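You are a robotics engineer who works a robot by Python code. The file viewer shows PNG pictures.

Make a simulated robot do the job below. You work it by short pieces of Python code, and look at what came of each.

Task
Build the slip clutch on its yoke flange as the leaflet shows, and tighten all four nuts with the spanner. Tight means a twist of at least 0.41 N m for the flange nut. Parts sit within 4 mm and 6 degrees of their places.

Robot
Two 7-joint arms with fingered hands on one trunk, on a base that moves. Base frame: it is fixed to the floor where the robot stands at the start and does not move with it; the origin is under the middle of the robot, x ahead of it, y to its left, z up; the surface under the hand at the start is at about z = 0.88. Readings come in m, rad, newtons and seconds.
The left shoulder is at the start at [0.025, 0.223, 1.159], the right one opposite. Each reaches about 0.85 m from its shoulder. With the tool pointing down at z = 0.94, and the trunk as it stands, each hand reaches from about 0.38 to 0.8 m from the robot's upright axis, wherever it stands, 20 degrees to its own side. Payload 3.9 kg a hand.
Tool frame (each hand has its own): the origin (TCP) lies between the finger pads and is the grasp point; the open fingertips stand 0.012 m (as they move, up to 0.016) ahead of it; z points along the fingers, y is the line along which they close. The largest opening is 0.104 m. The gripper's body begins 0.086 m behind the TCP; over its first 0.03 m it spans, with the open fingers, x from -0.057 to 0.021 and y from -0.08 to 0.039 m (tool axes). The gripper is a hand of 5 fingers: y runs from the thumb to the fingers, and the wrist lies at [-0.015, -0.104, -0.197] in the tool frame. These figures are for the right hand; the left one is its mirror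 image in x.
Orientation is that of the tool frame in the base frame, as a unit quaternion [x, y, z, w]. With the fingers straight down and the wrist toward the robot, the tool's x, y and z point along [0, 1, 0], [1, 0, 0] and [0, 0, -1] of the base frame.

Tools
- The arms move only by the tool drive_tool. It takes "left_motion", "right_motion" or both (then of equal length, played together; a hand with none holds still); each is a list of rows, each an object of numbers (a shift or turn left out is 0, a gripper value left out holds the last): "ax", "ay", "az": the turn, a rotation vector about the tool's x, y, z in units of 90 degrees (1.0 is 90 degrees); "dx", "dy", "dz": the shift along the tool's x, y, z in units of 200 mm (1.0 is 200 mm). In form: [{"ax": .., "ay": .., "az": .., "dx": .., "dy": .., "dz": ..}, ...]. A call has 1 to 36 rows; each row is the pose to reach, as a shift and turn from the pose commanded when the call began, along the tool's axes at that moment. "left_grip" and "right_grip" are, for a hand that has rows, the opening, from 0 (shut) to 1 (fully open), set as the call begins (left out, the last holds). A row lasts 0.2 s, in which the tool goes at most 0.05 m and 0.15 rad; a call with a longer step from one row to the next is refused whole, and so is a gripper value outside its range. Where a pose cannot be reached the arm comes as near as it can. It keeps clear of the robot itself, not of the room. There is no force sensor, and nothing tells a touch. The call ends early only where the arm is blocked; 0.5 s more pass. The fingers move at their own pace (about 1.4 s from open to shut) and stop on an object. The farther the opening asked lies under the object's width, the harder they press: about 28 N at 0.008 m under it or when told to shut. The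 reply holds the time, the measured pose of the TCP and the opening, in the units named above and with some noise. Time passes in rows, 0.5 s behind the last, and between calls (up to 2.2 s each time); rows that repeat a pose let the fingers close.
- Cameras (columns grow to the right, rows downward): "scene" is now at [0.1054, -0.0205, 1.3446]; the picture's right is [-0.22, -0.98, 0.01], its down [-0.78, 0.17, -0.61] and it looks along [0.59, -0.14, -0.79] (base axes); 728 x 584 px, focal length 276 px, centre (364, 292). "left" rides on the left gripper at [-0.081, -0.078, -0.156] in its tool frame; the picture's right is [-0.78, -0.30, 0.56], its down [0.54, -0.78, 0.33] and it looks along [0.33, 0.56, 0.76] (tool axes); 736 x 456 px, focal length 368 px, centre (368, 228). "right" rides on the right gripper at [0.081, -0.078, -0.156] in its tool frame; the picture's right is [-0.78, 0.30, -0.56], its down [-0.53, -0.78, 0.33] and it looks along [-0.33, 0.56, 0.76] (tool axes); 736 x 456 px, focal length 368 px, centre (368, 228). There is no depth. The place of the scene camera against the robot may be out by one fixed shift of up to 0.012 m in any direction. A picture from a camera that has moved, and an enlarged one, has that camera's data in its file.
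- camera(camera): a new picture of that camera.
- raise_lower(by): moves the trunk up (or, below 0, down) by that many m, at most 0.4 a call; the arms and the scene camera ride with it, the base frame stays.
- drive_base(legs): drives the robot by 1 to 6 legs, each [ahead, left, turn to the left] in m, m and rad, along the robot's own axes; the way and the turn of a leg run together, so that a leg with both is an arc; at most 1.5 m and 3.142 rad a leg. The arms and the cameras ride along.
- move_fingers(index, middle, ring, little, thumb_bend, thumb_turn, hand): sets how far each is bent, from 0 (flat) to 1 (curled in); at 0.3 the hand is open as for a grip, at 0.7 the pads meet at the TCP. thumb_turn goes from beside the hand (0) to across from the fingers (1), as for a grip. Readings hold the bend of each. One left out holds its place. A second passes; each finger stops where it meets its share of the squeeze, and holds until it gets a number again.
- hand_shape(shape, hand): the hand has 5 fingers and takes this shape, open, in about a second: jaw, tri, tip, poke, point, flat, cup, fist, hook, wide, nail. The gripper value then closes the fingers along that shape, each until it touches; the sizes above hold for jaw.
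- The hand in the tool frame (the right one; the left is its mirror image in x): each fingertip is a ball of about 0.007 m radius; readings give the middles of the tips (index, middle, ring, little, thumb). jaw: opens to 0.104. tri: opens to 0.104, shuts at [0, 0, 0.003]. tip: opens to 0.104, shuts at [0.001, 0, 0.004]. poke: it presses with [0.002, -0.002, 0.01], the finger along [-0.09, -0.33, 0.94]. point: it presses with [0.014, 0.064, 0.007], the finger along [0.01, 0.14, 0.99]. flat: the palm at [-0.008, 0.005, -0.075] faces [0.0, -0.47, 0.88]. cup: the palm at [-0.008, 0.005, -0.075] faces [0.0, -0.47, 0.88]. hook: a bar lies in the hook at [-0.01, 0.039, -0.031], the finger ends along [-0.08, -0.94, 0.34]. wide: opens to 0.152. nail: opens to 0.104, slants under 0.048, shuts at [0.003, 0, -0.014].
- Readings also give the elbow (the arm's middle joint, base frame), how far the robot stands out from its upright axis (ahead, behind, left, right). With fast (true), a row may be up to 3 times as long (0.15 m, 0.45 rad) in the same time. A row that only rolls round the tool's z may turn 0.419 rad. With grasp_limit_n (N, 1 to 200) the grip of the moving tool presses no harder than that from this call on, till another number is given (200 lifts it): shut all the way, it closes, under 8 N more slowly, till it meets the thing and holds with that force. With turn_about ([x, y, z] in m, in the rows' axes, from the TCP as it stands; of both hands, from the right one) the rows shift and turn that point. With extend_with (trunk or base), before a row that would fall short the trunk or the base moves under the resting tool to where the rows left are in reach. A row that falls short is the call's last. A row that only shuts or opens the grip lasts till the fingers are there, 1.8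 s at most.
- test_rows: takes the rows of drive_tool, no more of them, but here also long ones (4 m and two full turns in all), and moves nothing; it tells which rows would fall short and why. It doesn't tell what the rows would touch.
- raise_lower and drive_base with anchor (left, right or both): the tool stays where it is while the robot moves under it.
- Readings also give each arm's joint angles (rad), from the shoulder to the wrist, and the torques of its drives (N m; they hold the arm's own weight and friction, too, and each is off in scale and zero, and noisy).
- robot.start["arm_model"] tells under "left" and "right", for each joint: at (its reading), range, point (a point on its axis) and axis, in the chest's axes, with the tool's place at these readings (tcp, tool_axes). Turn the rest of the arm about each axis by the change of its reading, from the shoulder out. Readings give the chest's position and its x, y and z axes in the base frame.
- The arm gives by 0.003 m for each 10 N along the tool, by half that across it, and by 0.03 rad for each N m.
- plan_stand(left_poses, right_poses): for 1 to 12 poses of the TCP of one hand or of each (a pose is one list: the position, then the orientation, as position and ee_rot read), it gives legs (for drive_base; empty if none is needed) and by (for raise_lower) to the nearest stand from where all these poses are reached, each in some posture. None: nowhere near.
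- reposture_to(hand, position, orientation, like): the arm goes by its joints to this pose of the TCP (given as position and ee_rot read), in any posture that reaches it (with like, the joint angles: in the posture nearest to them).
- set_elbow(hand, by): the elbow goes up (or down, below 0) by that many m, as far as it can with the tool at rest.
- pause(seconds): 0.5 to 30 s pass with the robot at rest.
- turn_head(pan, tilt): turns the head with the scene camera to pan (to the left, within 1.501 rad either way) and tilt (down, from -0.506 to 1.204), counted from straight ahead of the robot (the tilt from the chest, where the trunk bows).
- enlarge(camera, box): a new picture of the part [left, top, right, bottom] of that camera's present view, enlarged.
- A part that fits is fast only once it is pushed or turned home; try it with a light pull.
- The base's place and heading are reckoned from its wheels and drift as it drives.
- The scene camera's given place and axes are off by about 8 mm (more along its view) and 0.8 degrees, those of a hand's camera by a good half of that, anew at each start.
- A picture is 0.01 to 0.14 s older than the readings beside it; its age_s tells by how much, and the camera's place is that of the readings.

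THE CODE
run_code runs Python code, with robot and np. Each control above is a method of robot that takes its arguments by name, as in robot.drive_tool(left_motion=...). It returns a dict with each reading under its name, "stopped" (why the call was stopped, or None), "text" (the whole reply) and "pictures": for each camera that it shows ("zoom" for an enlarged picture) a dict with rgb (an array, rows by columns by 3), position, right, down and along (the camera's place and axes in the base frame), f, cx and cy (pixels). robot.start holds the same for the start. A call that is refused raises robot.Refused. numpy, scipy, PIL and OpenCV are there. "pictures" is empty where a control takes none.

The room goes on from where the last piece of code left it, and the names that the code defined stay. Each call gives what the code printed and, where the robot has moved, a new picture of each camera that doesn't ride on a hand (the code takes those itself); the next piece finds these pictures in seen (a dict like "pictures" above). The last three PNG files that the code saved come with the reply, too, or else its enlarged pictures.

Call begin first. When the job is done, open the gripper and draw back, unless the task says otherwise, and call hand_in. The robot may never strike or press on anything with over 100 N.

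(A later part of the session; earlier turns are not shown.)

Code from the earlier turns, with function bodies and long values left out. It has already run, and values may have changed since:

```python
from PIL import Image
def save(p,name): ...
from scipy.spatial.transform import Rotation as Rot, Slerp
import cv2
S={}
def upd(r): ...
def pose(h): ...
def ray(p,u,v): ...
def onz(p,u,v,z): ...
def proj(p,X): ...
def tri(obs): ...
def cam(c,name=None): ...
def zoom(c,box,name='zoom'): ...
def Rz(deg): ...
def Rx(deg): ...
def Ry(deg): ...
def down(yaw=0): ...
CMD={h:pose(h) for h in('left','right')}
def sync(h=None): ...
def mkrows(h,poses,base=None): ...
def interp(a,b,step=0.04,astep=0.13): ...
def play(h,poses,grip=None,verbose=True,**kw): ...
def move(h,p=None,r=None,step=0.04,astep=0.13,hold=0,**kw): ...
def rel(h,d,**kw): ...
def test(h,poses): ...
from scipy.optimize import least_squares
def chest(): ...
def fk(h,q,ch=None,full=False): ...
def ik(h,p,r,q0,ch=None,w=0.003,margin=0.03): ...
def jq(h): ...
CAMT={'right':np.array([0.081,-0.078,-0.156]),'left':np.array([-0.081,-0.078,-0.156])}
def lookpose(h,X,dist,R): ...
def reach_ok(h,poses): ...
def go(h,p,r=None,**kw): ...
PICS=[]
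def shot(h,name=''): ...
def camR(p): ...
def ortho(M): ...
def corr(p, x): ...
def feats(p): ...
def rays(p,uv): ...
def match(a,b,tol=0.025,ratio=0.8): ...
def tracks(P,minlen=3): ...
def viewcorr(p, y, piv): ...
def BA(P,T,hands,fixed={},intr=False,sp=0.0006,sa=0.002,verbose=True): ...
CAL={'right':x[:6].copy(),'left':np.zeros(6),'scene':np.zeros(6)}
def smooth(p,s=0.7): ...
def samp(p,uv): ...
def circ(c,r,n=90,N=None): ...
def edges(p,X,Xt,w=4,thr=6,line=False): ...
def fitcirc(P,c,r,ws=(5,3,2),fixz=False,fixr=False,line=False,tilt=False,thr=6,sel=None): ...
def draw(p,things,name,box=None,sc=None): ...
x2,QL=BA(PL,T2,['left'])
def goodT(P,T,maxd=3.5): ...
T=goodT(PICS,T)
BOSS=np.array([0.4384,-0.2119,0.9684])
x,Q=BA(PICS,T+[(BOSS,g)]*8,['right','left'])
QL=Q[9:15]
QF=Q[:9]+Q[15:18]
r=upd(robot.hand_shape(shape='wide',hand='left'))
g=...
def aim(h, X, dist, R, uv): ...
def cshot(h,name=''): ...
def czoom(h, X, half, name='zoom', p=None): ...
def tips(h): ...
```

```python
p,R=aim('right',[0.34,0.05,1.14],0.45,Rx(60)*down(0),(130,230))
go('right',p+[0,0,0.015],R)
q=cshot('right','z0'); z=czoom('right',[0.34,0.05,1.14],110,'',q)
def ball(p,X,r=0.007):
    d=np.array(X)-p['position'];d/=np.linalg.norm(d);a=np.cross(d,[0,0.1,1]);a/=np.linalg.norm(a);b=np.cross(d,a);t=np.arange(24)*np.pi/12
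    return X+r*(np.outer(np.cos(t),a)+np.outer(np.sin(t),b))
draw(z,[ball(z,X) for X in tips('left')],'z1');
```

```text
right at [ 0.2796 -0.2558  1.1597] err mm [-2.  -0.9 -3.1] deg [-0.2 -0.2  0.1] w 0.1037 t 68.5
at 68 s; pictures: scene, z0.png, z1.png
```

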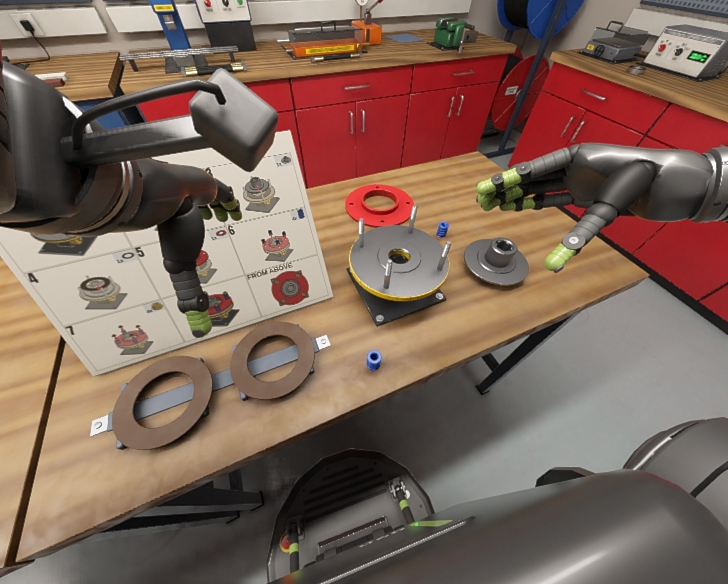

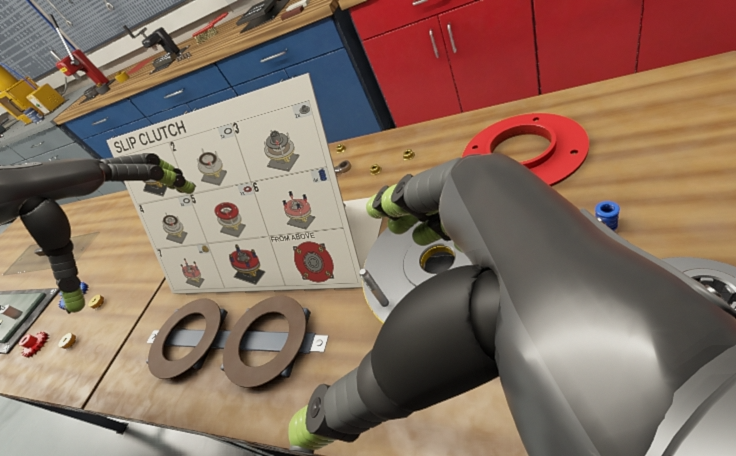

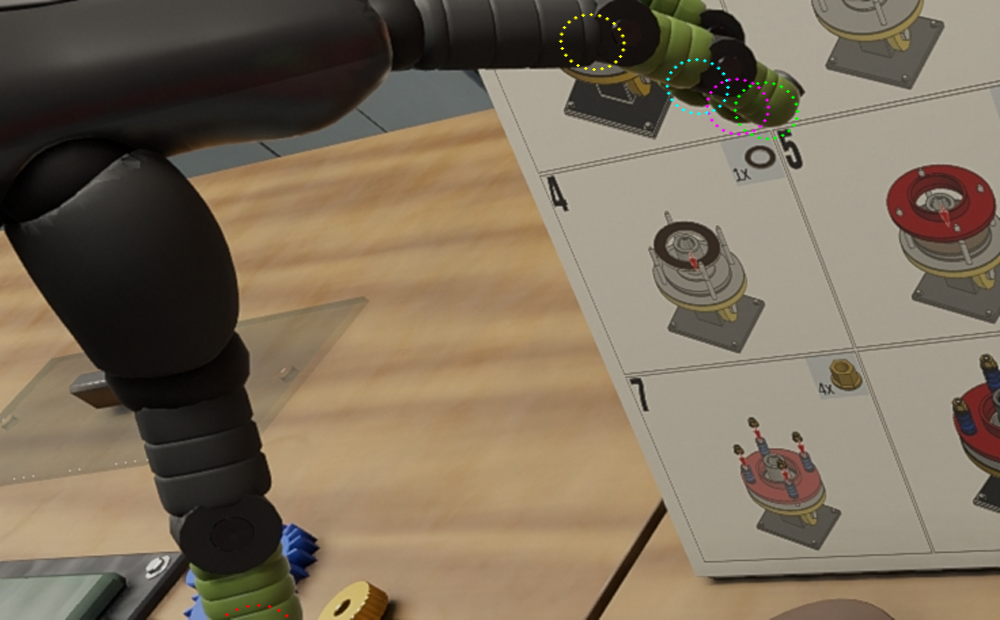

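```python
def rect(p,c,ex,ey,w,h,s):
    # plane picture: centre c, right ex, down ey, size w,h (m), s px per m
    xs=(np.arange(int(w*s))+0.5)/s-w/2; ys=(np.arange(int(h*s))+0.5)/s-h/2
    X=np.array(c)+xs[None,:,None]*np.array(ex)+ys[:,None,None]*np.array(ey)
    u=proj(p,X).astype(np.float32)-0.5
    return cv2.remap(p['rgb'],u[...,0],u[...,1],cv2.INTER_CUBIC)
cp=q['position']; tp=np.array([0.33,0.03,1.14])
ex=(tp-cp)/np.linalg.norm(tp-cp); ey=np.cross([0,0,-1],ex); ey/=np.linalg.norm(ey); ez=np.cross(ex,ey)
Rs=Rot.from_matrix(np.array([ex,ey,ez]).T); print(Rs.as_matrix())
go('left',tp,Rs)
def side(label,w=0.2,h=0.11,s=2500,half=160):
    p,r=pose('left'); c=p+r.apply([0,0,-0.03]); z=czoom('right',c,half,'')
    im=rect(z,c,r.apply([0,1,0]),r.apply([0,0,1]),w,h,s)
    for t in S['left_fingertips']:
        cv2.circle(im,(int((t[1]+w/2)*s),int((t[2]+0.03+h/2)*s)),int(0.007*s),(255,0,255),1)
    cv2.drawMarker(im,(int(w/2*s),int((0.03+h/2)*s)),(255,0,0),cv2.MARKER_CROSS,14,1)
    cv2.putText(im,label+' w=%.4f'%S['left_width'],(5,18),0,0.6,(255,255,255),2); print(label,S['left_width'],S['left_bend'],S['left_fingertips']); return im
ims=[side('wide')]
for sh,g in[('jaw',0.85),('jaw',0.27),('tri',0.16),('tip',0.16),('nail',0.45),('nail',0.27),('nail',0.16)]:
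    if S['left_shape']!=sh: upd(robot.hand_shape(shape=sh,hand='left'))
    move('left',grip=g,hold=6,verbose=False); ims.append(side(sh))
Image.fromarray(np.vstack([np.hstack(ims[i:i+2]) for i in range(0,8,2)])).save('z0.png')
```

```text
[[ 0.2814  0.9527 -0.1152]
 [ 0.8817 -0.304  -0.3608]
 [-0.3788  0.     -0.9255]]
left at [0.327  0.0307 1.1411] err mm [-3.   0.7  1.1] deg [-0.1 -0.3  0.1] w 0.1395 t 69.7
wide 0.1395 [0.19, 0.2, 0.17, 0.07, 0.0, 1.0] [[-0.0058, 0.0757, -0.0089], [0.0106, 0.0766, -0.008], [0.0271, 0.0782, -0.0123], [0.0447, 0.0731, -0.0322], [-0.0002, -0.0789, -0.009]]
jaw 0.0896 [0.36, 0.36, 0.36, 0.38, 0.35, 0.98] [[-0.0064, 0.0515, 0.0037], [0.0113, 0.0509, 0.0041], [0.0271, 0.0525, 0.0001], [0.0423, 0.0492, -0.0141], [0.0004, -0.0516, 0.0036]]
jaw 0.0284 [0.59, 0.59, 0.59, 0.59, 0.59, 1.0] [[-0.0063, 0.0209, 0.0044], [0.0112, 0.0209, 0.0032], [0.0273, 0.0222, 0.0003], [0.0431, 0.0236, -0.0119], [0.0003, -0.0218, 0.0032]]
tri 0.0168 [0.63, 0.64, 0.95, 0.96, 0.63, 1.0] [[-0.0085, 0.0146, 0.0035], [0.0086, 0.0148, 0.004], [0.0251, -0.0075, -0.0542], [0.0357, -0.0091, -0.0621], [-0.0001, -0.0158, 0.0036]]
tip 0.016 [0.63, 0.93, 0.95, 0.96, 0.64, 1.0] [[-0.0018, 0.0147, 0.0041], [0.0085, -0.0041, -0.0476], [0.0251, -0.0075, -0.0542], [0.0374, -0.0075, -0.062], [-0.0001, -0.0166, 0.0036]]
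nail 0.0453 [0.61, 0.93, 0.95, 0.96, 0.39, 1.0] [[-0.0007, 0.0303, -0.0144], [0.0085, -0.0041, -0.0476], [0.0251, -0.0075, -0.0542], [0.0356, -0.0081, -0.0626], [-0.0007, -0.0304, -0.0137]]
nail 0.0282 [0.71, 0.93, 0.95, 0.96, 0.5, 1.0] [[-0.0023, 0.0217, -0.015], [0.0085, -0.0041, -0.0476], [0.0251, -0.0075, -0.0542], [0.0365, -0.008, -0.0624], [-0.0019, -0.0219, -0.0152]]
nail 0.0161 [0.73, 0.93, 0.95, 0.96, 0.5, 1.0] [[-0.0036, 0.0148, -0.0132], [0.0085, -0.0041, -0.0476], [0.0251, -0.0075, -0.0542], [0.0355, -0.008, -0.0618], [-0.0027, -0.0158, -0.0153]]
at 92 s; pictures: scene, z0.png
```

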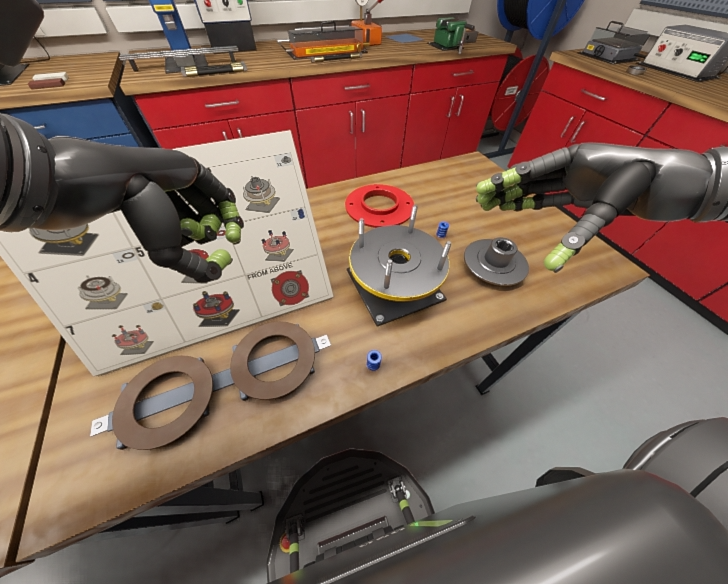

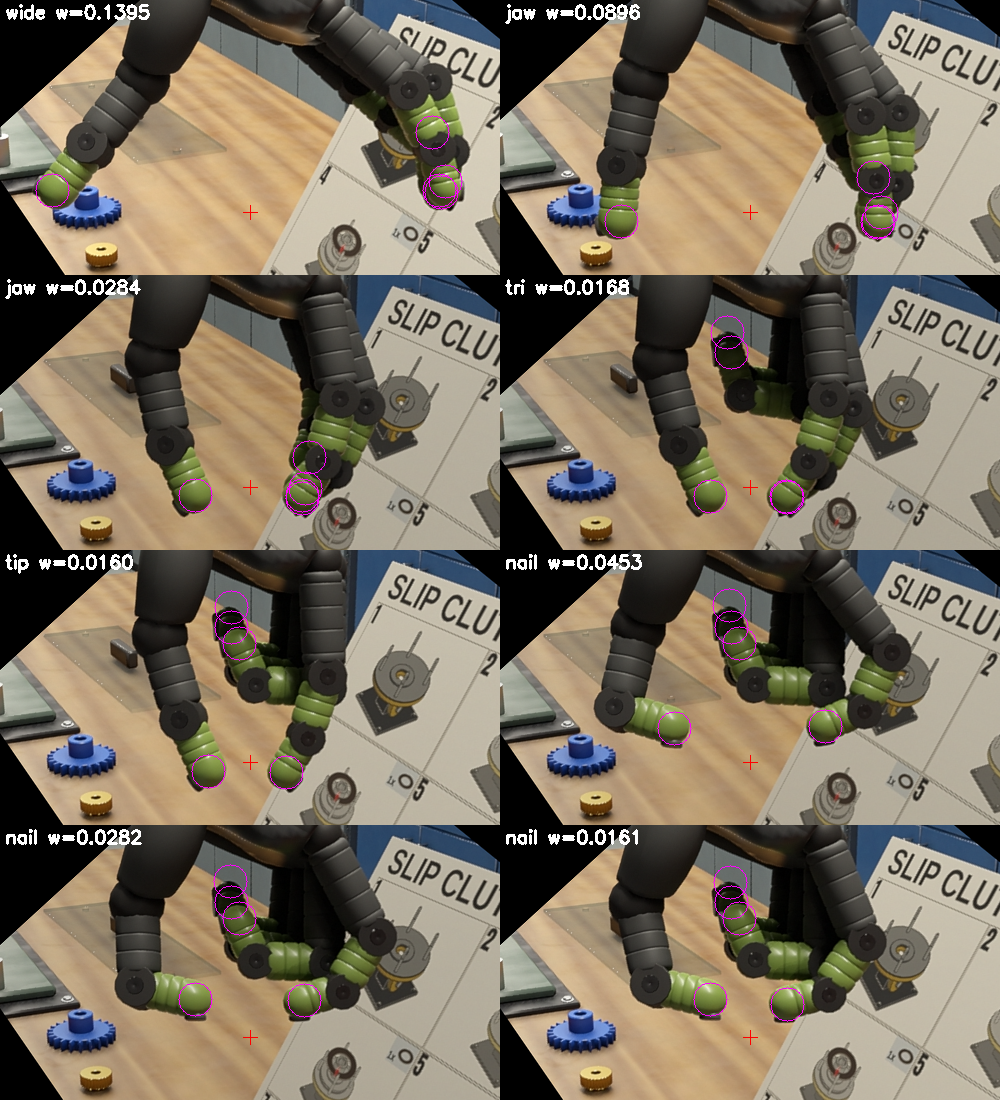

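```python
upd(robot.hand_shape(shape='jaw',hand='left'))
ims=[]
for fb,tb in[(0.0,0.3),(0.05,0.25),(0.1,0.2),(0.15,0.1),(0.2,0.0),(0.3,0.3)]:
    upd(robot.move_fingers(index=fb,middle=fb,ring=fb,little=fb,thumb_bend=tb,thumb_turn=1.0,hand='left'))
    ims.append(side(f'f{fb} t{tb}',w=0.24,s=2100,half=180))
Image.fromarray(np.vstack([np.hstack(ims[i:i+2]) for i in range(0,6,2)])).save('z0.png')
```

```text
f0.0 t0.3 0.1331 [0.09, 0.06, 0.0, 0.16, 0.33, 0.99] [[-0.011, 0.0856, -0.0139], [0.0107, 0.0987, -0.0142], [0.0334, 0.0969, -0.024], [0.0507, 0.0661, -0.0249], [0.0001, -0.0606, 0.0016]]
f0.05 t0.25 0.142 [0.04, 0.05, 0.05, 0.04, 0.28, 0.99] [[-0.0111, 0.0927, -0.0184], [0.0101, 0.0999, -0.0124], [0.0322, 0.0914, -0.0183], [0.051, 0.0734, -0.0332], [-0.0002, -0.0636, 0.0006]]
f0.1 t0.2 0.1389 [0.09, 0.1, 0.1, 0.08, 0.24, 1.0] [[-0.0093, 0.0864, -0.0135], [0.0111, 0.0919, -0.0074], [0.0313, 0.0879, -0.0126], [0.0501, 0.0705, -0.0305], [0.0, -0.068, -0.0015]]
f0.15 t0.1 0.1405 [0.14, 0.15, 0.15, 0.14, 0.07, 0.98] [[-0.009, 0.0801, -0.0078], [0.0115, 0.0839, -0.0037], [0.0301, 0.0813, -0.0088], [0.0485, 0.0678, -0.027], [-0.0011, -0.0759, -0.0061]]
f0.2 t0.0 0.1363 [0.21, 0.2, 0.2, 0.21, 0.0, 0.98] [[-0.0067, 0.0729, -0.0044], [0.0112, 0.0758, 0.0001], [0.0287, 0.074, -0.0053], [0.0464, 0.064, -0.0244], [-0.0013, -0.0773, -0.008]]
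f0.3 t0.3 0.1035 [0.31, 0.3, 0.29, 0.3, 0.28, 0.97] [[-0.006, 0.059, 0.0031], [0.0101, 0.0593, 0.0036], [0.0276, 0.0601, -0.0004], [0.0439, 0.0575, -0.0188], [0.0, -0.0601, 0.0022]]
at 99 s; pictures: scene, z0.png
```

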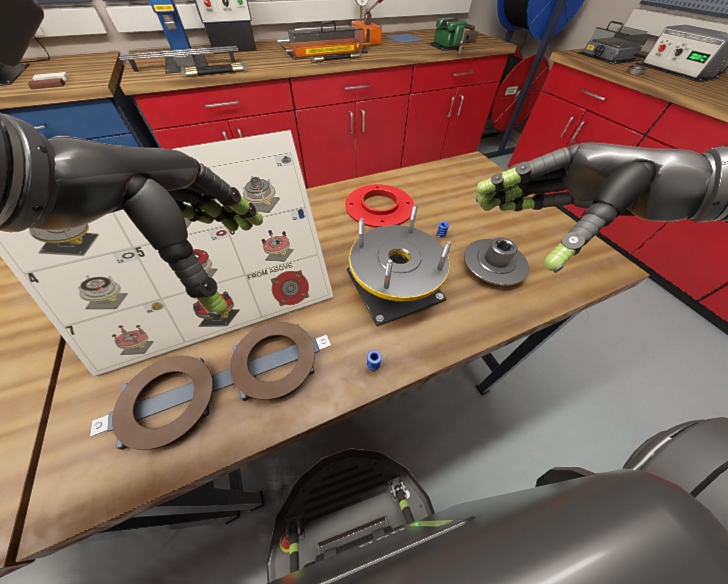

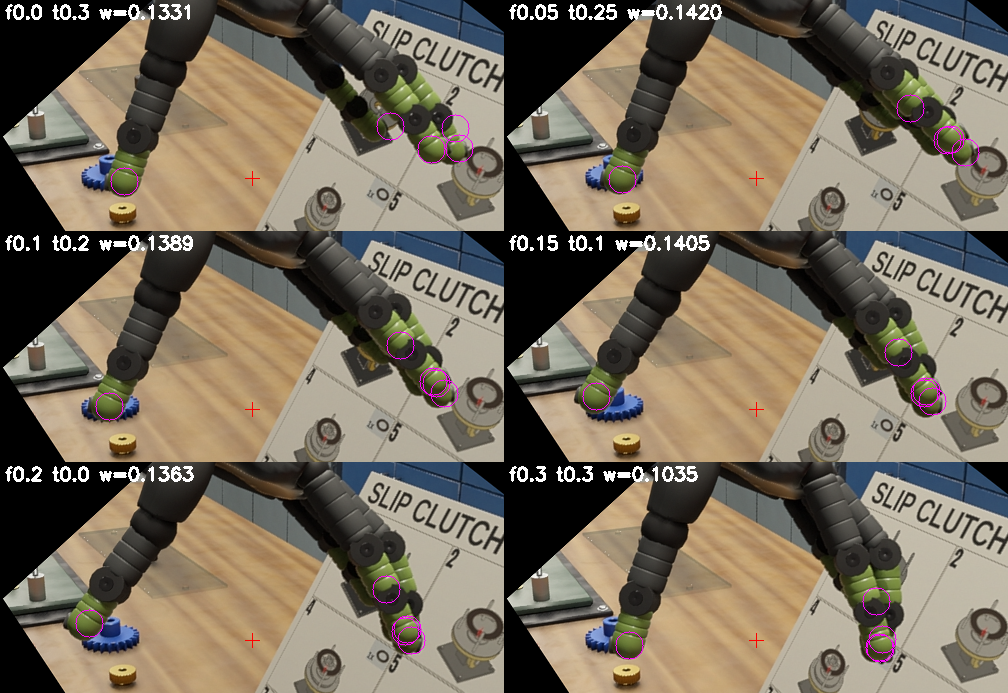

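```python
XT=x[20+6*len(PICS):].reshape(-1,3)
m=(XT[:,2]>0.9)&(XT[:,2]<1.16)&(np.abs(XT[:,0]-(0.437-0.1*XT[:,1]+0.51*(XT[:,2]-0.885)))<0.012)&(XT[:,1]>-0.06)&(XT[:,1]<0.36)
A=np.c_[np.ones(m.sum()),XT[m,1],XT[m,2]-0.88]; LP=least_squares(lambda c:A@c-XT[m,0],[0.43,-0.1,0.5],loss='cauchy',f_scale=0.0005).x; print(m.sum(),LP,np.degrees(np.arctan(LP[1])))
RING=[np.array([0.3373,0.0501,0.8987]),np.array([0.317,0.2168,0.8987])]
for c in RING: print('gap from ring centre at z .89',(LP@[1,c[1],0.01]-c[0])*np.cos(np.arctan(LP[1])))
HQ=[Q[i] for i in(1,7,8,16,17)]
for c,r_,ln in[([0.4274,-0.4516,0.942],0.024,False),([0.4274,-0.4516,0.902],0.041,True),([0.4274,-0.4516,0.898],0.07,False)]:
    f=fitcirc(HQ,c,r_,ws=(5,3,2,2),line=ln); print(f)
    if r_==0.024: HH=[]
    HH.append(circ(f[0][:3],f[0][3]))
draw(Q[16],HH,'z0',[530,10,700,150]); 
for c,r_ in[([0.7135,-0.2725,0.901],0.0495),([0.7135,-0.2725,0.901],0.043),([0.7135,-0.2725,0.887],0.095)]:
    f=fitcirc([Q[i] for i in(0,1,3,4,5,6,7,15,17)],c,r_,ws=(3,2,2)); print(f); HH.append(circ(f[0][:3],f[0][3]))
draw(Q[15],HH[3:],'z1',[400,0,560,135]);
```

```text
675 [ 0.4283 -0.1151  0.5804] -6.565653277303963
gap from ring centre at z .89 0.0904528333675227
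gap from ring centre at z .89 0.09155894430317585
(array([ 0.4275, -0.4446,  0.9404,  0.0222]), 0.29, 445)
(array([ 0.4282, -0.4489,  0.9003,  0.041 ]), 0.25, 377)
(array([ 0.4279, -0.4487,  0.899 ,  0.0697]), 0.25, 457)
(array([ 0.7112, -0.2722,  0.8992,  0.0489]), 0.46, 922)
(array([ 0.714 , -0.2732,  0.9003,  0.0457]), 0.25, 891)
(array([ 0.7142, -0.2732,  0.8864,  0.095 ]), 0.25, 939)
at 99 s; pictures: z0.png, z1.png
```

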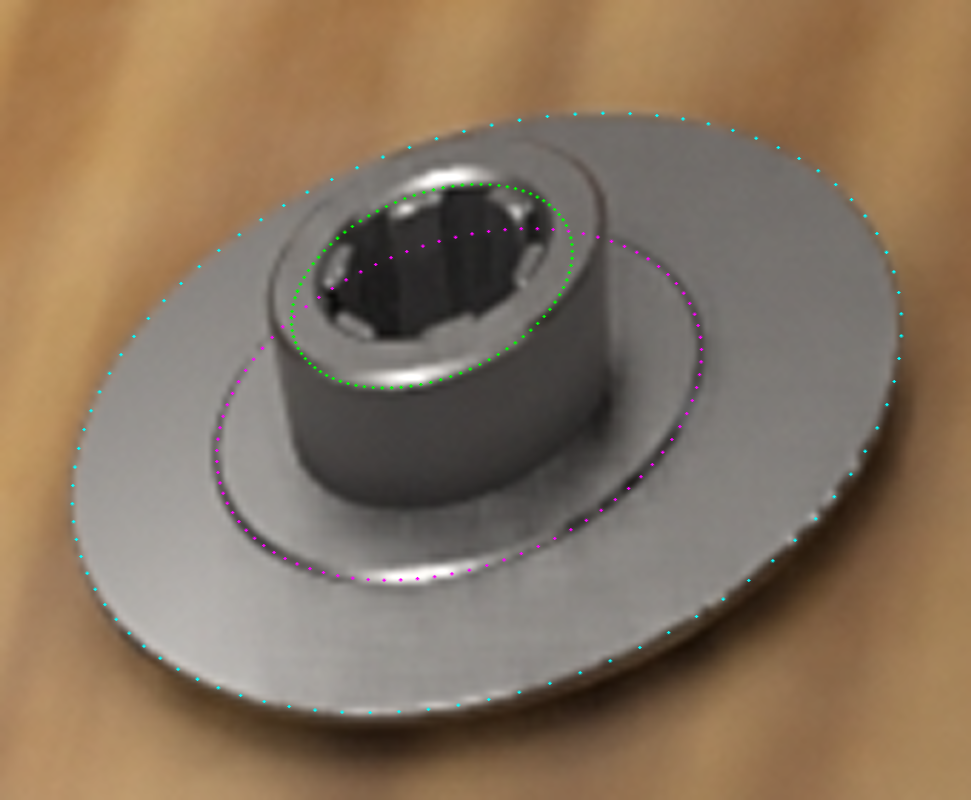

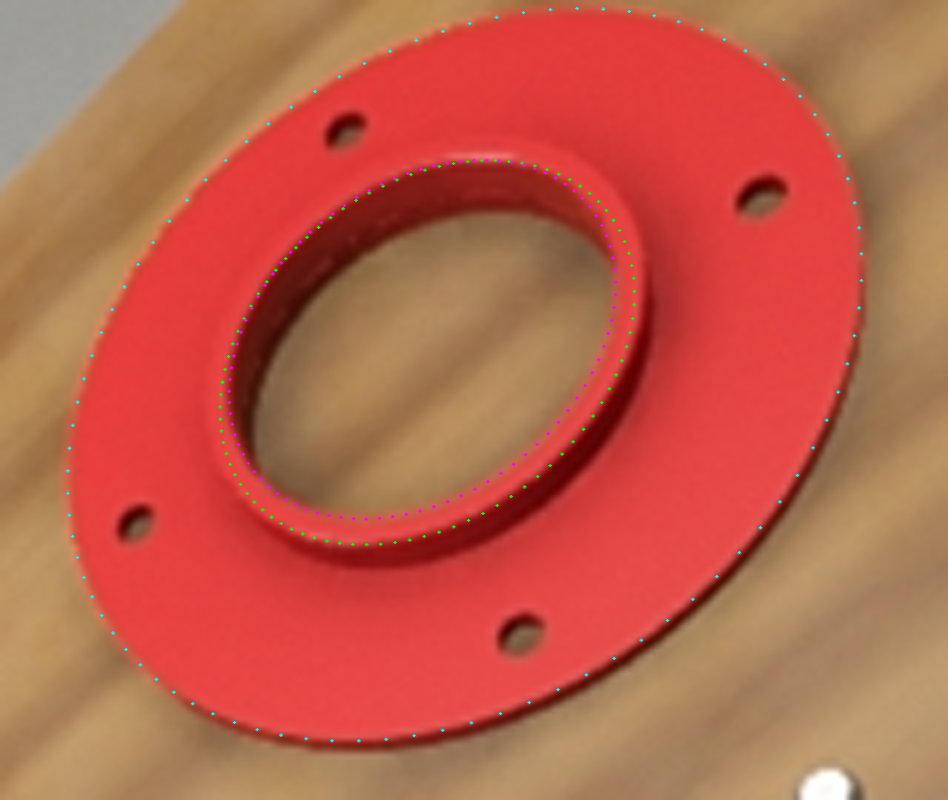

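```python
upd(robot.hand_shape(shape='wide',hand='left'))
Rg=down(6.5)
def gpos(c,R,off): return np.array(c)-R.apply(off)
pg=gpos(RING[0],Rg,[0.004,0.001,0]); pg[2]=0.885
print(test('left',interp(CMD['left'],(pg+[0,0,0.15],Rg))+interp((pg+[0,0,0.15],Rg),(pg,Rg))).split('\n')[0])
go('left',pg+[0,0,0.15],Rg); go('left',pg+[0,0,0.025],Rg,step=0.025)
ql=cshot('left','z0')
print(fitcirc([ql],RING[0],0.07,fixz=True),fitcirc([ql],RING[0],0.0425,fixz=True))
z=czoom('right',RING[0]+[0,0,0.02],130,'z1'); print(tips('left'))
```

```text
every row is in reach
left at [0.3381 0.0462 1.0354] err mm [1.3 0.2 0.4] deg [ 0.2 -0.2 -0. ] w 0.1521 t 101.5
left at [0.3358 0.0465 0.9095] err mm [-1.   0.5 -0.5] deg [ 0.1 -0.1 -0. ] w 0.1521 t 103.0
(array([0.3357, 0.0484, 0.8987, 0.0693]), 0.27, 57) (array([0.3355, 0.0482, 0.8987, 0.042 ]), 0.27, 78)
[[0.4182 0.0501 0.9233]
 [0.417  0.0664 0.9223]
 [0.4161 0.0824 0.9265]
 [0.408  0.1013 0.9472]
 [0.2519 0.0367 0.9247]]
at 103 s; pictures: scene, z0.png, z1.png
```

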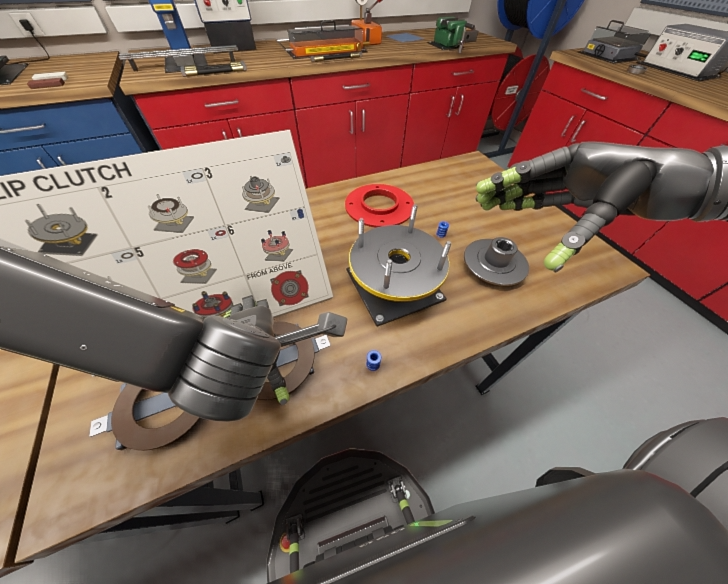

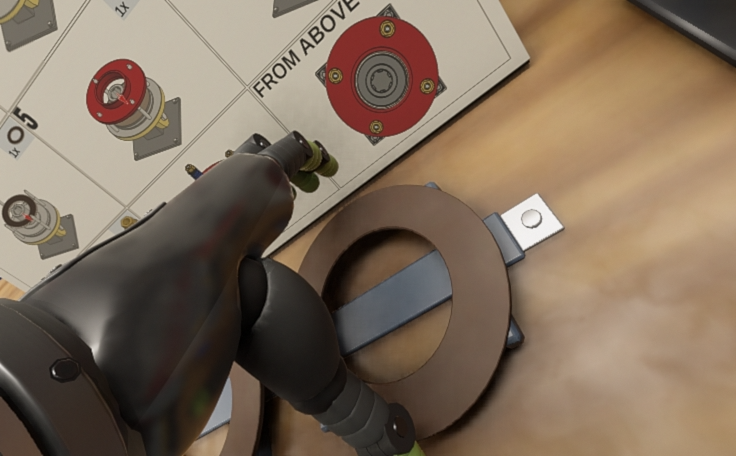

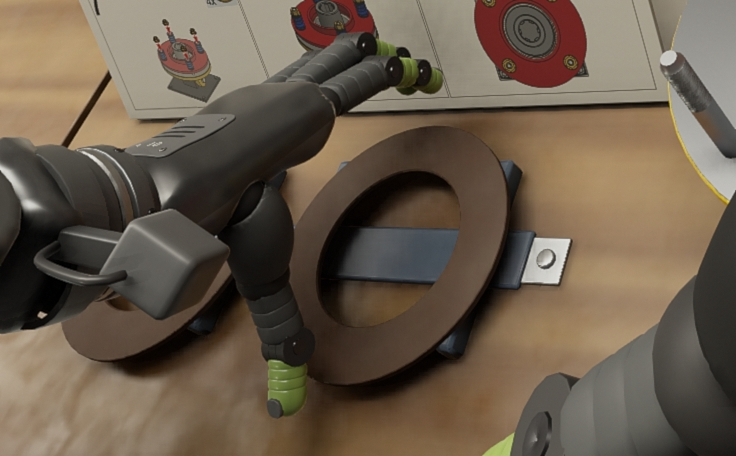

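```python
move('left',pg+[0,0,-0.0005],step=0.008)
z=czoom('right',RING[0]+[0,0,0.01],110,'z0')
move('left',grip=0.868,hold=5,grasp_limit_n=14); print(S['left_fingertips'])
z=czoom('right',RING[0]+[0,0,0.01],110,'z1')
rel('left',[0,0,0.012],step=0.004,hold=2); print(S['left_fingertips'])
z=czoom('right',RING[0]+[0,0,0.01],110,'z2')
```

```text
left at [0.3355 0.0472 0.8839] err mm [-1.3  1.2 -0.6] deg [ 0.1 -0.1 -0. ] w 0.1521 t 104.0
left at [0.3365 0.0461 0.885 ] err mm [-0.3  0.1  0.5] deg [ 0.1  0.1 -0. ] w 0.1428 t 106.0
[[-0.0058, 0.0754, -0.0088], [0.011, 0.0768, -0.0082], [0.027, 0.0729, -0.0078], [0.0435, 0.068, -0.027], [-0.0006, -0.0789, -0.0111]]
left at [0.3364 0.0471 0.8961] err mm [-0.4  1.1 -0.4] deg [ 0.1 -0.1 -0. ] w 0.1345 t 107.5
[[-0.0059, 0.0717, -0.0065], [0.0108, 0.0751, -0.0061], [0.0279, 0.0719, -0.007], [0.043, 0.0689, -0.0283], [0.0004, -0.0746, -0.0067]]
at 107 s; pictures: scene, z0.png, z1.png, z2.png
```

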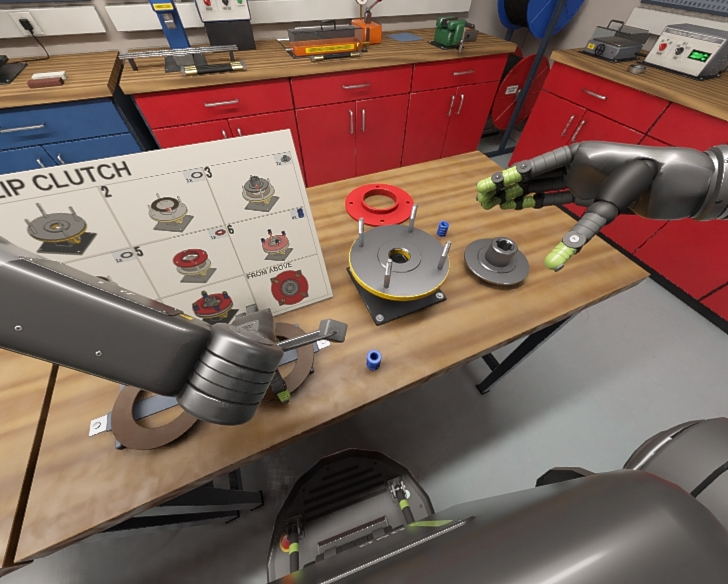

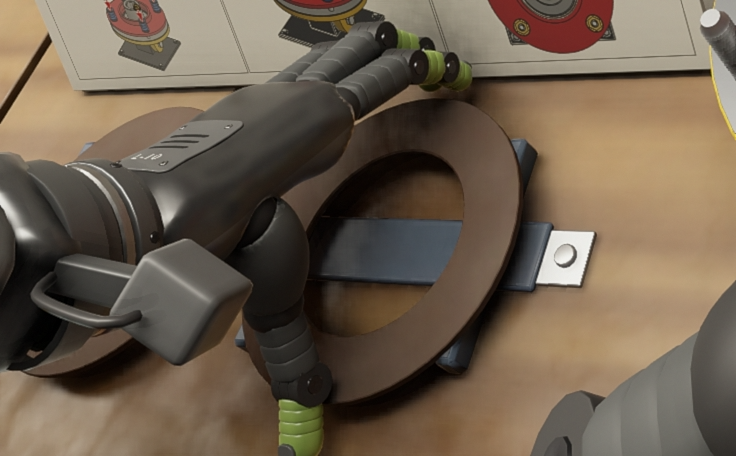

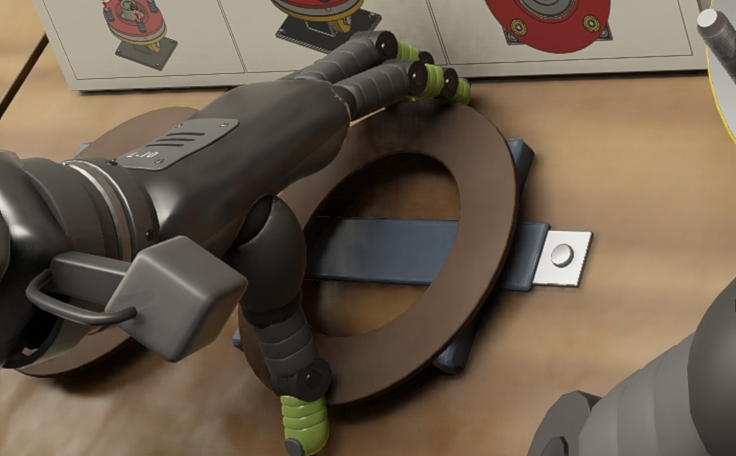

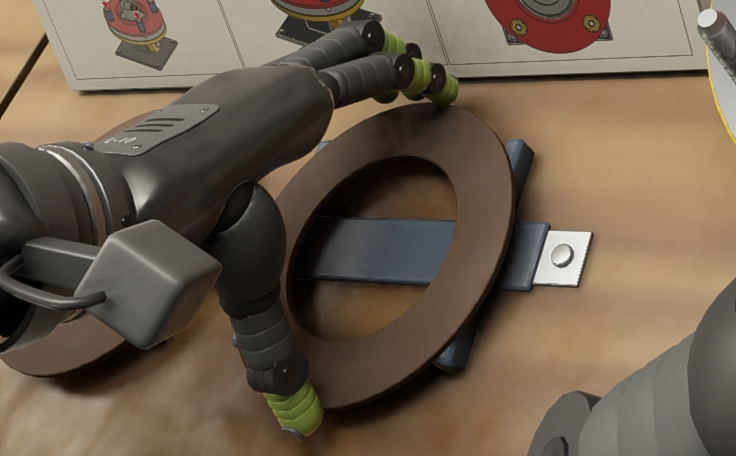

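```python
move('left',grip=0.97,hold=1)
rel('left',[0,0,0.14],step=0.03)
go('right',[0.32,-0.30,1.2],Rx(40)*down(0))
def drive(legs,**kw):
    r=upd(robot.drive_base(legs=legs,**kw)); print('drive',r['stopped'],S['robot x, y, heading'],S['t']); sync(); return r
old={h:(CMD[h][0]-pose(h)[0]) for h in CMD}; print(old)
drive([[-0.12,0,0]])
upd(robot.hand_shape(shape='tip',hand='left'))
move('left',grip=0.45,hold=3); print(S['left_fingertips'])
ql=cshot('left','z0'); qr=cshot('right','z1')
for c in RING: print(fitcirc([ql,qr],c,0.07,ws=(8,4,2)),fitcirc([ql,qr],c,0.0425,ws=(8,4,2)))
```

```text
left at [0.3365 0.0472 0.896 ] err mm [-0.3  1.2 -0.5] deg [ 0.1 -0.1 -0. ] w 0.1477 t 108.5
left at [0.3373 0.0464 1.0383] err mm [0.5 0.4 1.8] deg [ 0.  -0.2 -0. ] w 0.1477 t 110.5
right at [ 0.3195 -0.2983  1.1973] err mm [-0.5  1.7 -2.7] deg [-0.1 -0.2  0.2] w 0.1037 t 111.9
{'left': array([-0.0007, -0.0001, -0.0013]), 'right': array([ 0.0005, -0.0017,  0.0027])}
drive None [-0.1195, 0.0027, 0.0] 113.7
left at [0.2169 0.0452 1.037 ] err mm [ 0.3  1.2 -0.6] deg [0. 0. 0.] w 0.0468 t 117.6
[[0.0004, 0.0296, 0.0046], [0.0093, -0.0045, -0.0473], [0.0246, -0.0072, -0.0549], [0.0366, -0.0079, -0.0612], [0.0003, -0.0324, 0.0019]]
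(array([0.3341, 0.0503, 0.899 , 0.0698]), 0.28, 209) (array([0.3337, 0.0502, 0.8985, 0.0423]), 0.28, 240)
(array([0.3159, 0.2148, 0.9   , 0.0698]), 0.24, 122) (array([0.3161, 0.2154, 0.8994, 0.0424]), 0.23, 131)
at 118 s; pictures: scene, z0.png, z1.png
```

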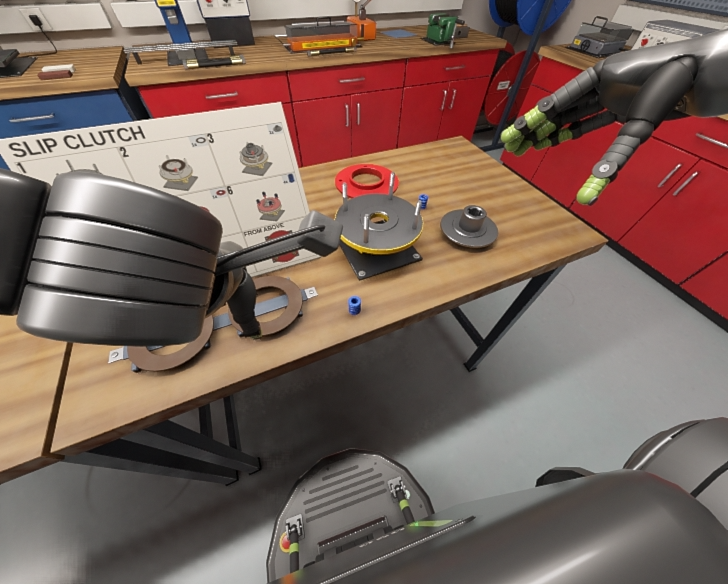

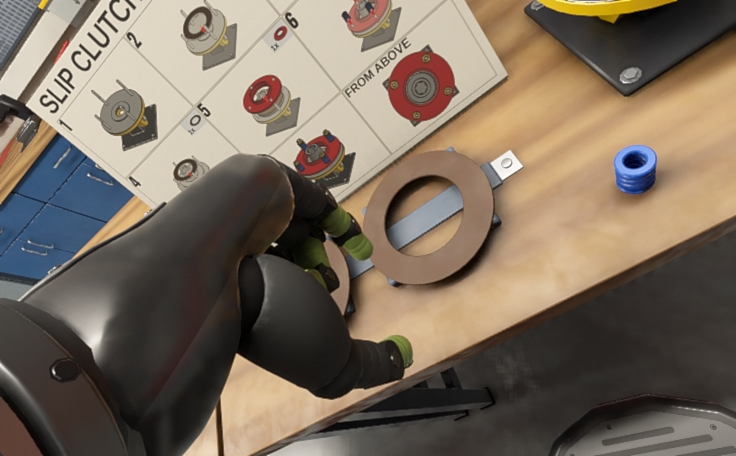

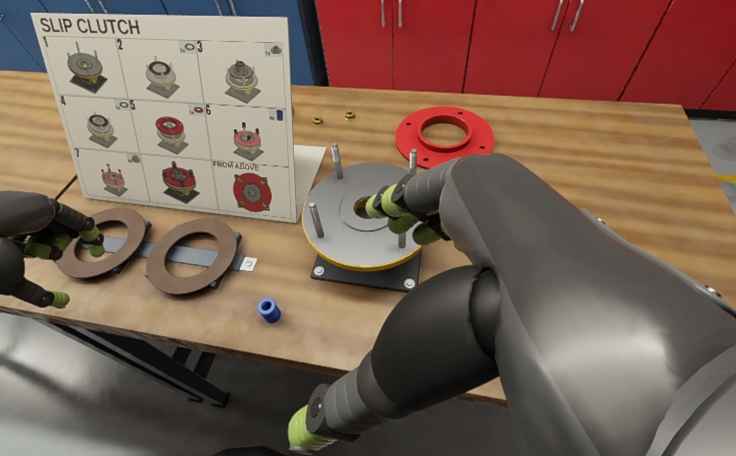

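```python
RING[0]=np.array([0.3339,0.0503,0.8988])
Rg=Ry(-10)*down(0)
mid=RING[0]+[-0.0562,0,-0.0020]
pg=gpos(mid,Rg,[0,-0.001,0.0035])
go('right',[0.22,-0.25,1.12],Rx(55)*down(0))
go('left',pg+[0,0,0.04],Rg,grip=0.40); go('left',pg,step=0.01)
z=czoom('right',mid+[0.03,0,0.01],90,'z0'); print(tips('left')[[0,4]])
move('left',grip=0.1,hold=5,grasp_limit_n=20); print(tips('left')[[0,4]])
rel('left',[0,0,0.02],step=0.005,hold=2)
z=czoom('right',mid+[0.03,0,0.02],90,'z1'); ql=cshot('left','z2')
```

```text
right at [ 0.2199 -0.25    1.1193] err mm [-0.1  0.  -0.7] deg [0.3 0.3 0.1] w 0.1037 t 118.7
left at [0.2799 0.0497 0.9398] err mm [ 1.8 -0.6 -0.6] deg [-0.2  0.1  0.2] w 0.0415 t 119.7
left at [0.2792 0.0505 0.9   ] err mm [ 1.1  0.2 -0.4] deg [-0.1  0.   0.2] w 0.0415 t 121.0
[[0.307  0.0508 0.9009]
 [0.2514 0.0499 0.8912]]
left at [0.2789 0.0503 0.8997] err mm [ 0.8  0.  -0.7] deg [-0.1  0.   0.2] w 0.01 t 123.0
[[0.2909 0.0494 0.8984]
 [0.2675 0.0504 0.8956]]
left at [0.2788 0.0507 0.9194] err mm [ 0.7  0.4 -1. ] deg [-0.1  0.   0.2] w 0.0115 t 124.3
at 124 s; pictures: scene, z0.png, z1.png, z2.png
```

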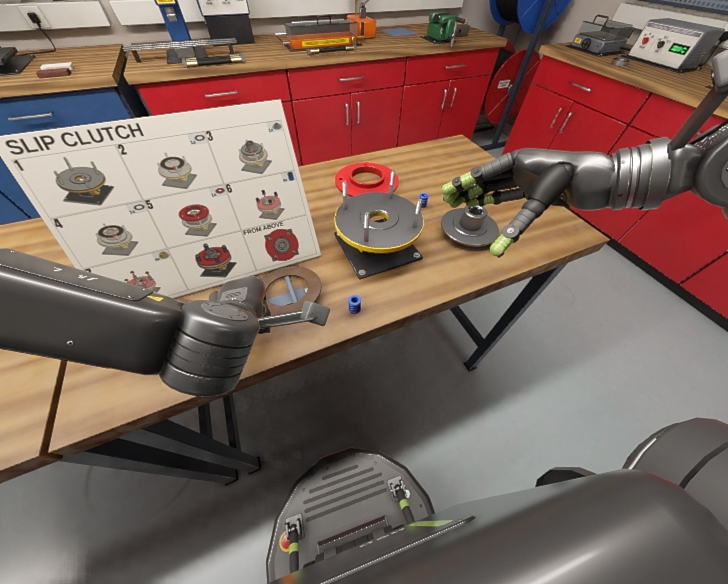

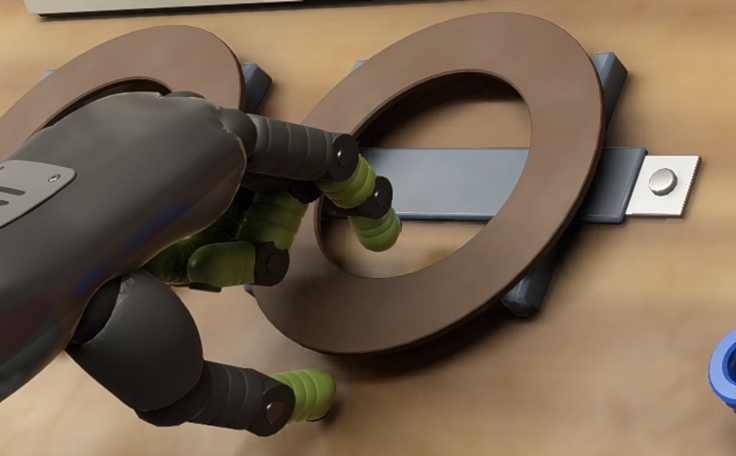

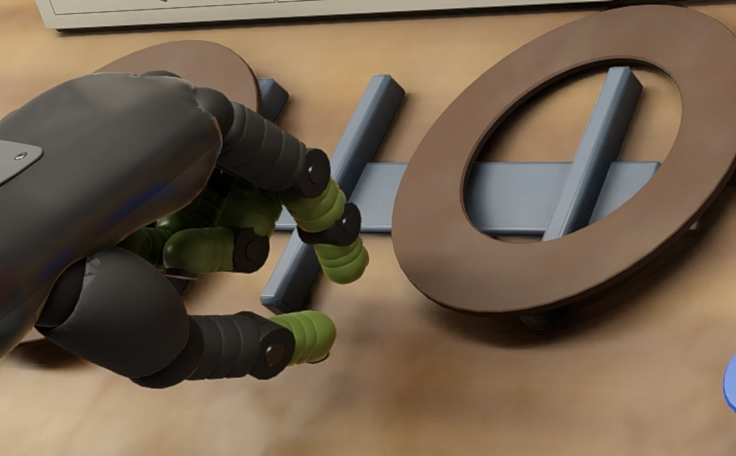

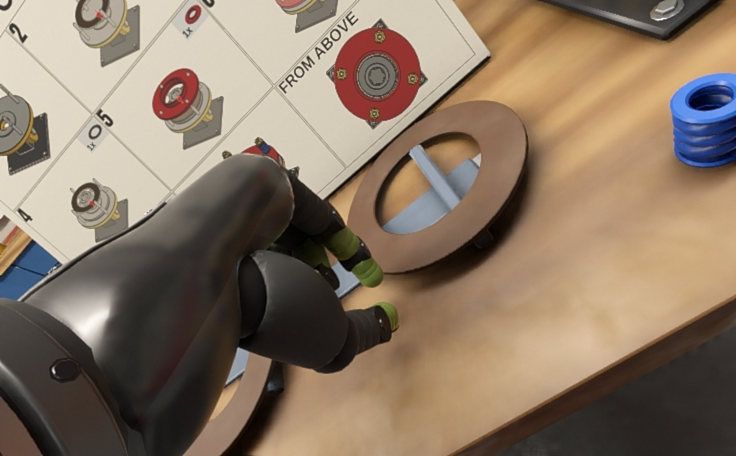

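```python
rel('left',[0,0,0.12],step=0.03)
ql2=cshot('left','z0'); qr=cshot('right','z1')
c0=onz(ql,432,183,0.898); print(c0)
a=fitcirc([ql,ql2,qr],c0,0.07,ws=(12,8,5,3,2),tilt=True); b=fitcirc([ql,ql2,qr],a[0][:3],0.0425,ws=(8,5,3,2),tilt=True); print(a,b)
z=czoom('right',c0,80,'')
draw(z,[circ(f[0][:3],f[0][3],90,Rot.from_rotvec([f[0][4],f[0][5],0])) for f in(a,b)],'z2');
```

```text
left at [0.2782 0.0498 1.0404] err mm [ 0.1 -0.5 -0. ] deg [-0.1  0.   0.2] w 0.0115 t 125.6
[0.3458 0.0003 0.898 ]
(array([ 0.359 ,  0.0088,  0.8833,  0.0719, -0.0562, -0.0639]), 0.74, 251) (array([ 0.357 ,  0.0066,  0.894 ,  0.0423, -0.0344,  0.1318]), 0.55, 350)
at 126 s; pictures: scene, z0.png, z1.png, z2.png
```

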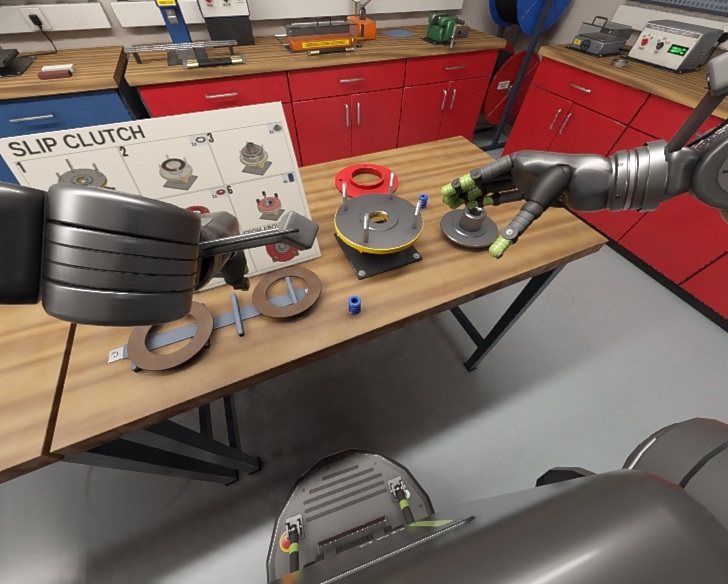

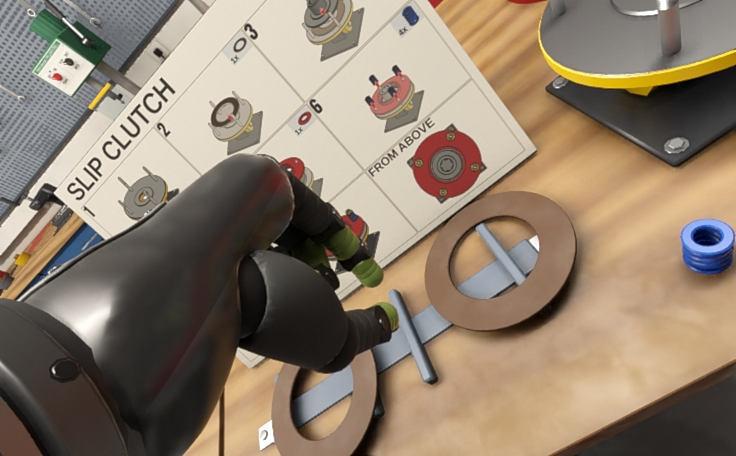

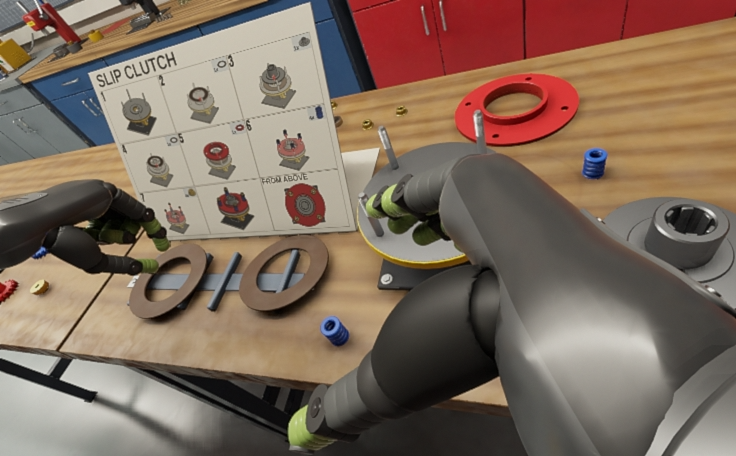

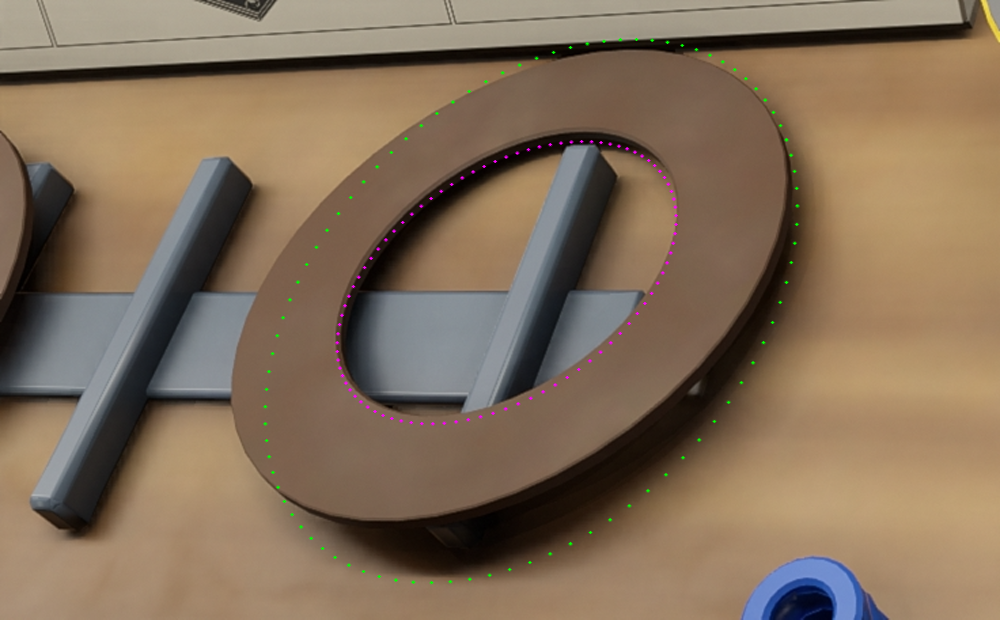

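```python
def ringfit(P,x,radii=(0.07,0.0425),ws=(3,2,2),manual=None,thick=0.004,thr=5):
    x=np.array(x,float)
    def N(x): return Rot.from_rotvec([x[3],x[4],0])
    if manual:
        def f(x):
            n=N(x).apply([0,0,1]); out=[]
            for p,r,pts in manual:
                for u,v in pts:
                    o,d=ray(p,u,v); X=o+d*((x[:3]-o)@n)/(d@n); out.append(np.linalg.norm(X-x[:3])-r)
            return np.array(out)*1000
        s=least_squares(f,x,x_scale=[1e-3]*3+[1e-2]*2); x=s.x; print('manual',x,np.abs(s.fun).max())
    for w in ws:
        E=[]
        for p in P:
            for k,r in enumerate(radii):
                X=circ(x[:3],r,120,N(x)); e,n,ok=edges(p,X,np.roll(X,-1,0)-np.roll(X,1,0)+X,w*p['f']/368 if p.get('zoom') else w,thr)
                facing=((X-x[:3])*(p['position']-X)).sum(1)*(1 if k==0 else -1)>0
                # where the side wall shows, the strong edge is the lower one
                E.append((p,r,e,n,ok&~facing))
        def f(x): return np.concatenate([((proj(p,circ(x[:3],r,120,N(x)))-e)*n).sum(1)[ok]*(368/p['f'])**0.5 for p,r,e,n,ok in E])
        s=least_squares(f,x,loss='cauchy',f_scale=0.4,x_scale=[1e-3]*3+[1e-2]*2); x=s.x
    print('ring',x[:3],'tilt deg',np.degrees(x[3:]),'res',np.median(np.abs(s.fun)).round(2),len(s.fun))
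    return x
def rdraw(p,x,name,box=None,radii=(0.07,0.0425)): return draw(p,[circ(x[:3],r,90,Rot.from_rotvec([x[3],x[4],0])) for r in radii],name,box)
k=736/1000
man=[(z,0.07,np.array([(232,390),(300,245),(450,110),(630,50),(740,85),(787,175),(700,360),(560,470),(390,521),(270,478)])*k),(z,0.0425,np.array([(338,340),(420,202),(580,131),(660,160),(678,210),(620,328),(440,416),(370,400)])*k),
(ql2,0.07,[(426,270),(455,214),(515,191),(565,210),(577,245),(550,305),(490,330),(445,315)]),(ql2,0.0425,[(449,265),(470,228),(505,215),(535,230),(540,250),(520,288),(485,301)])]
xr=ringfit([z,ql2,ql,qr],[0.355,0.005,0.893,0,0.1],manual=man)
rdraw(z,xr,'z0'); rdraw(ql2,xr,'z1',[400,170,620,350]);
```

```text
manual [ 0.3578  0.0069  0.8941 -0.0617  0.1101] 3.374274448884308
ring [0.3595 0.0077 0.8939] tilt deg [-2.1943  6.3507] res 0.43 387
at 126 s; pictures: z0.png, z1.png
```

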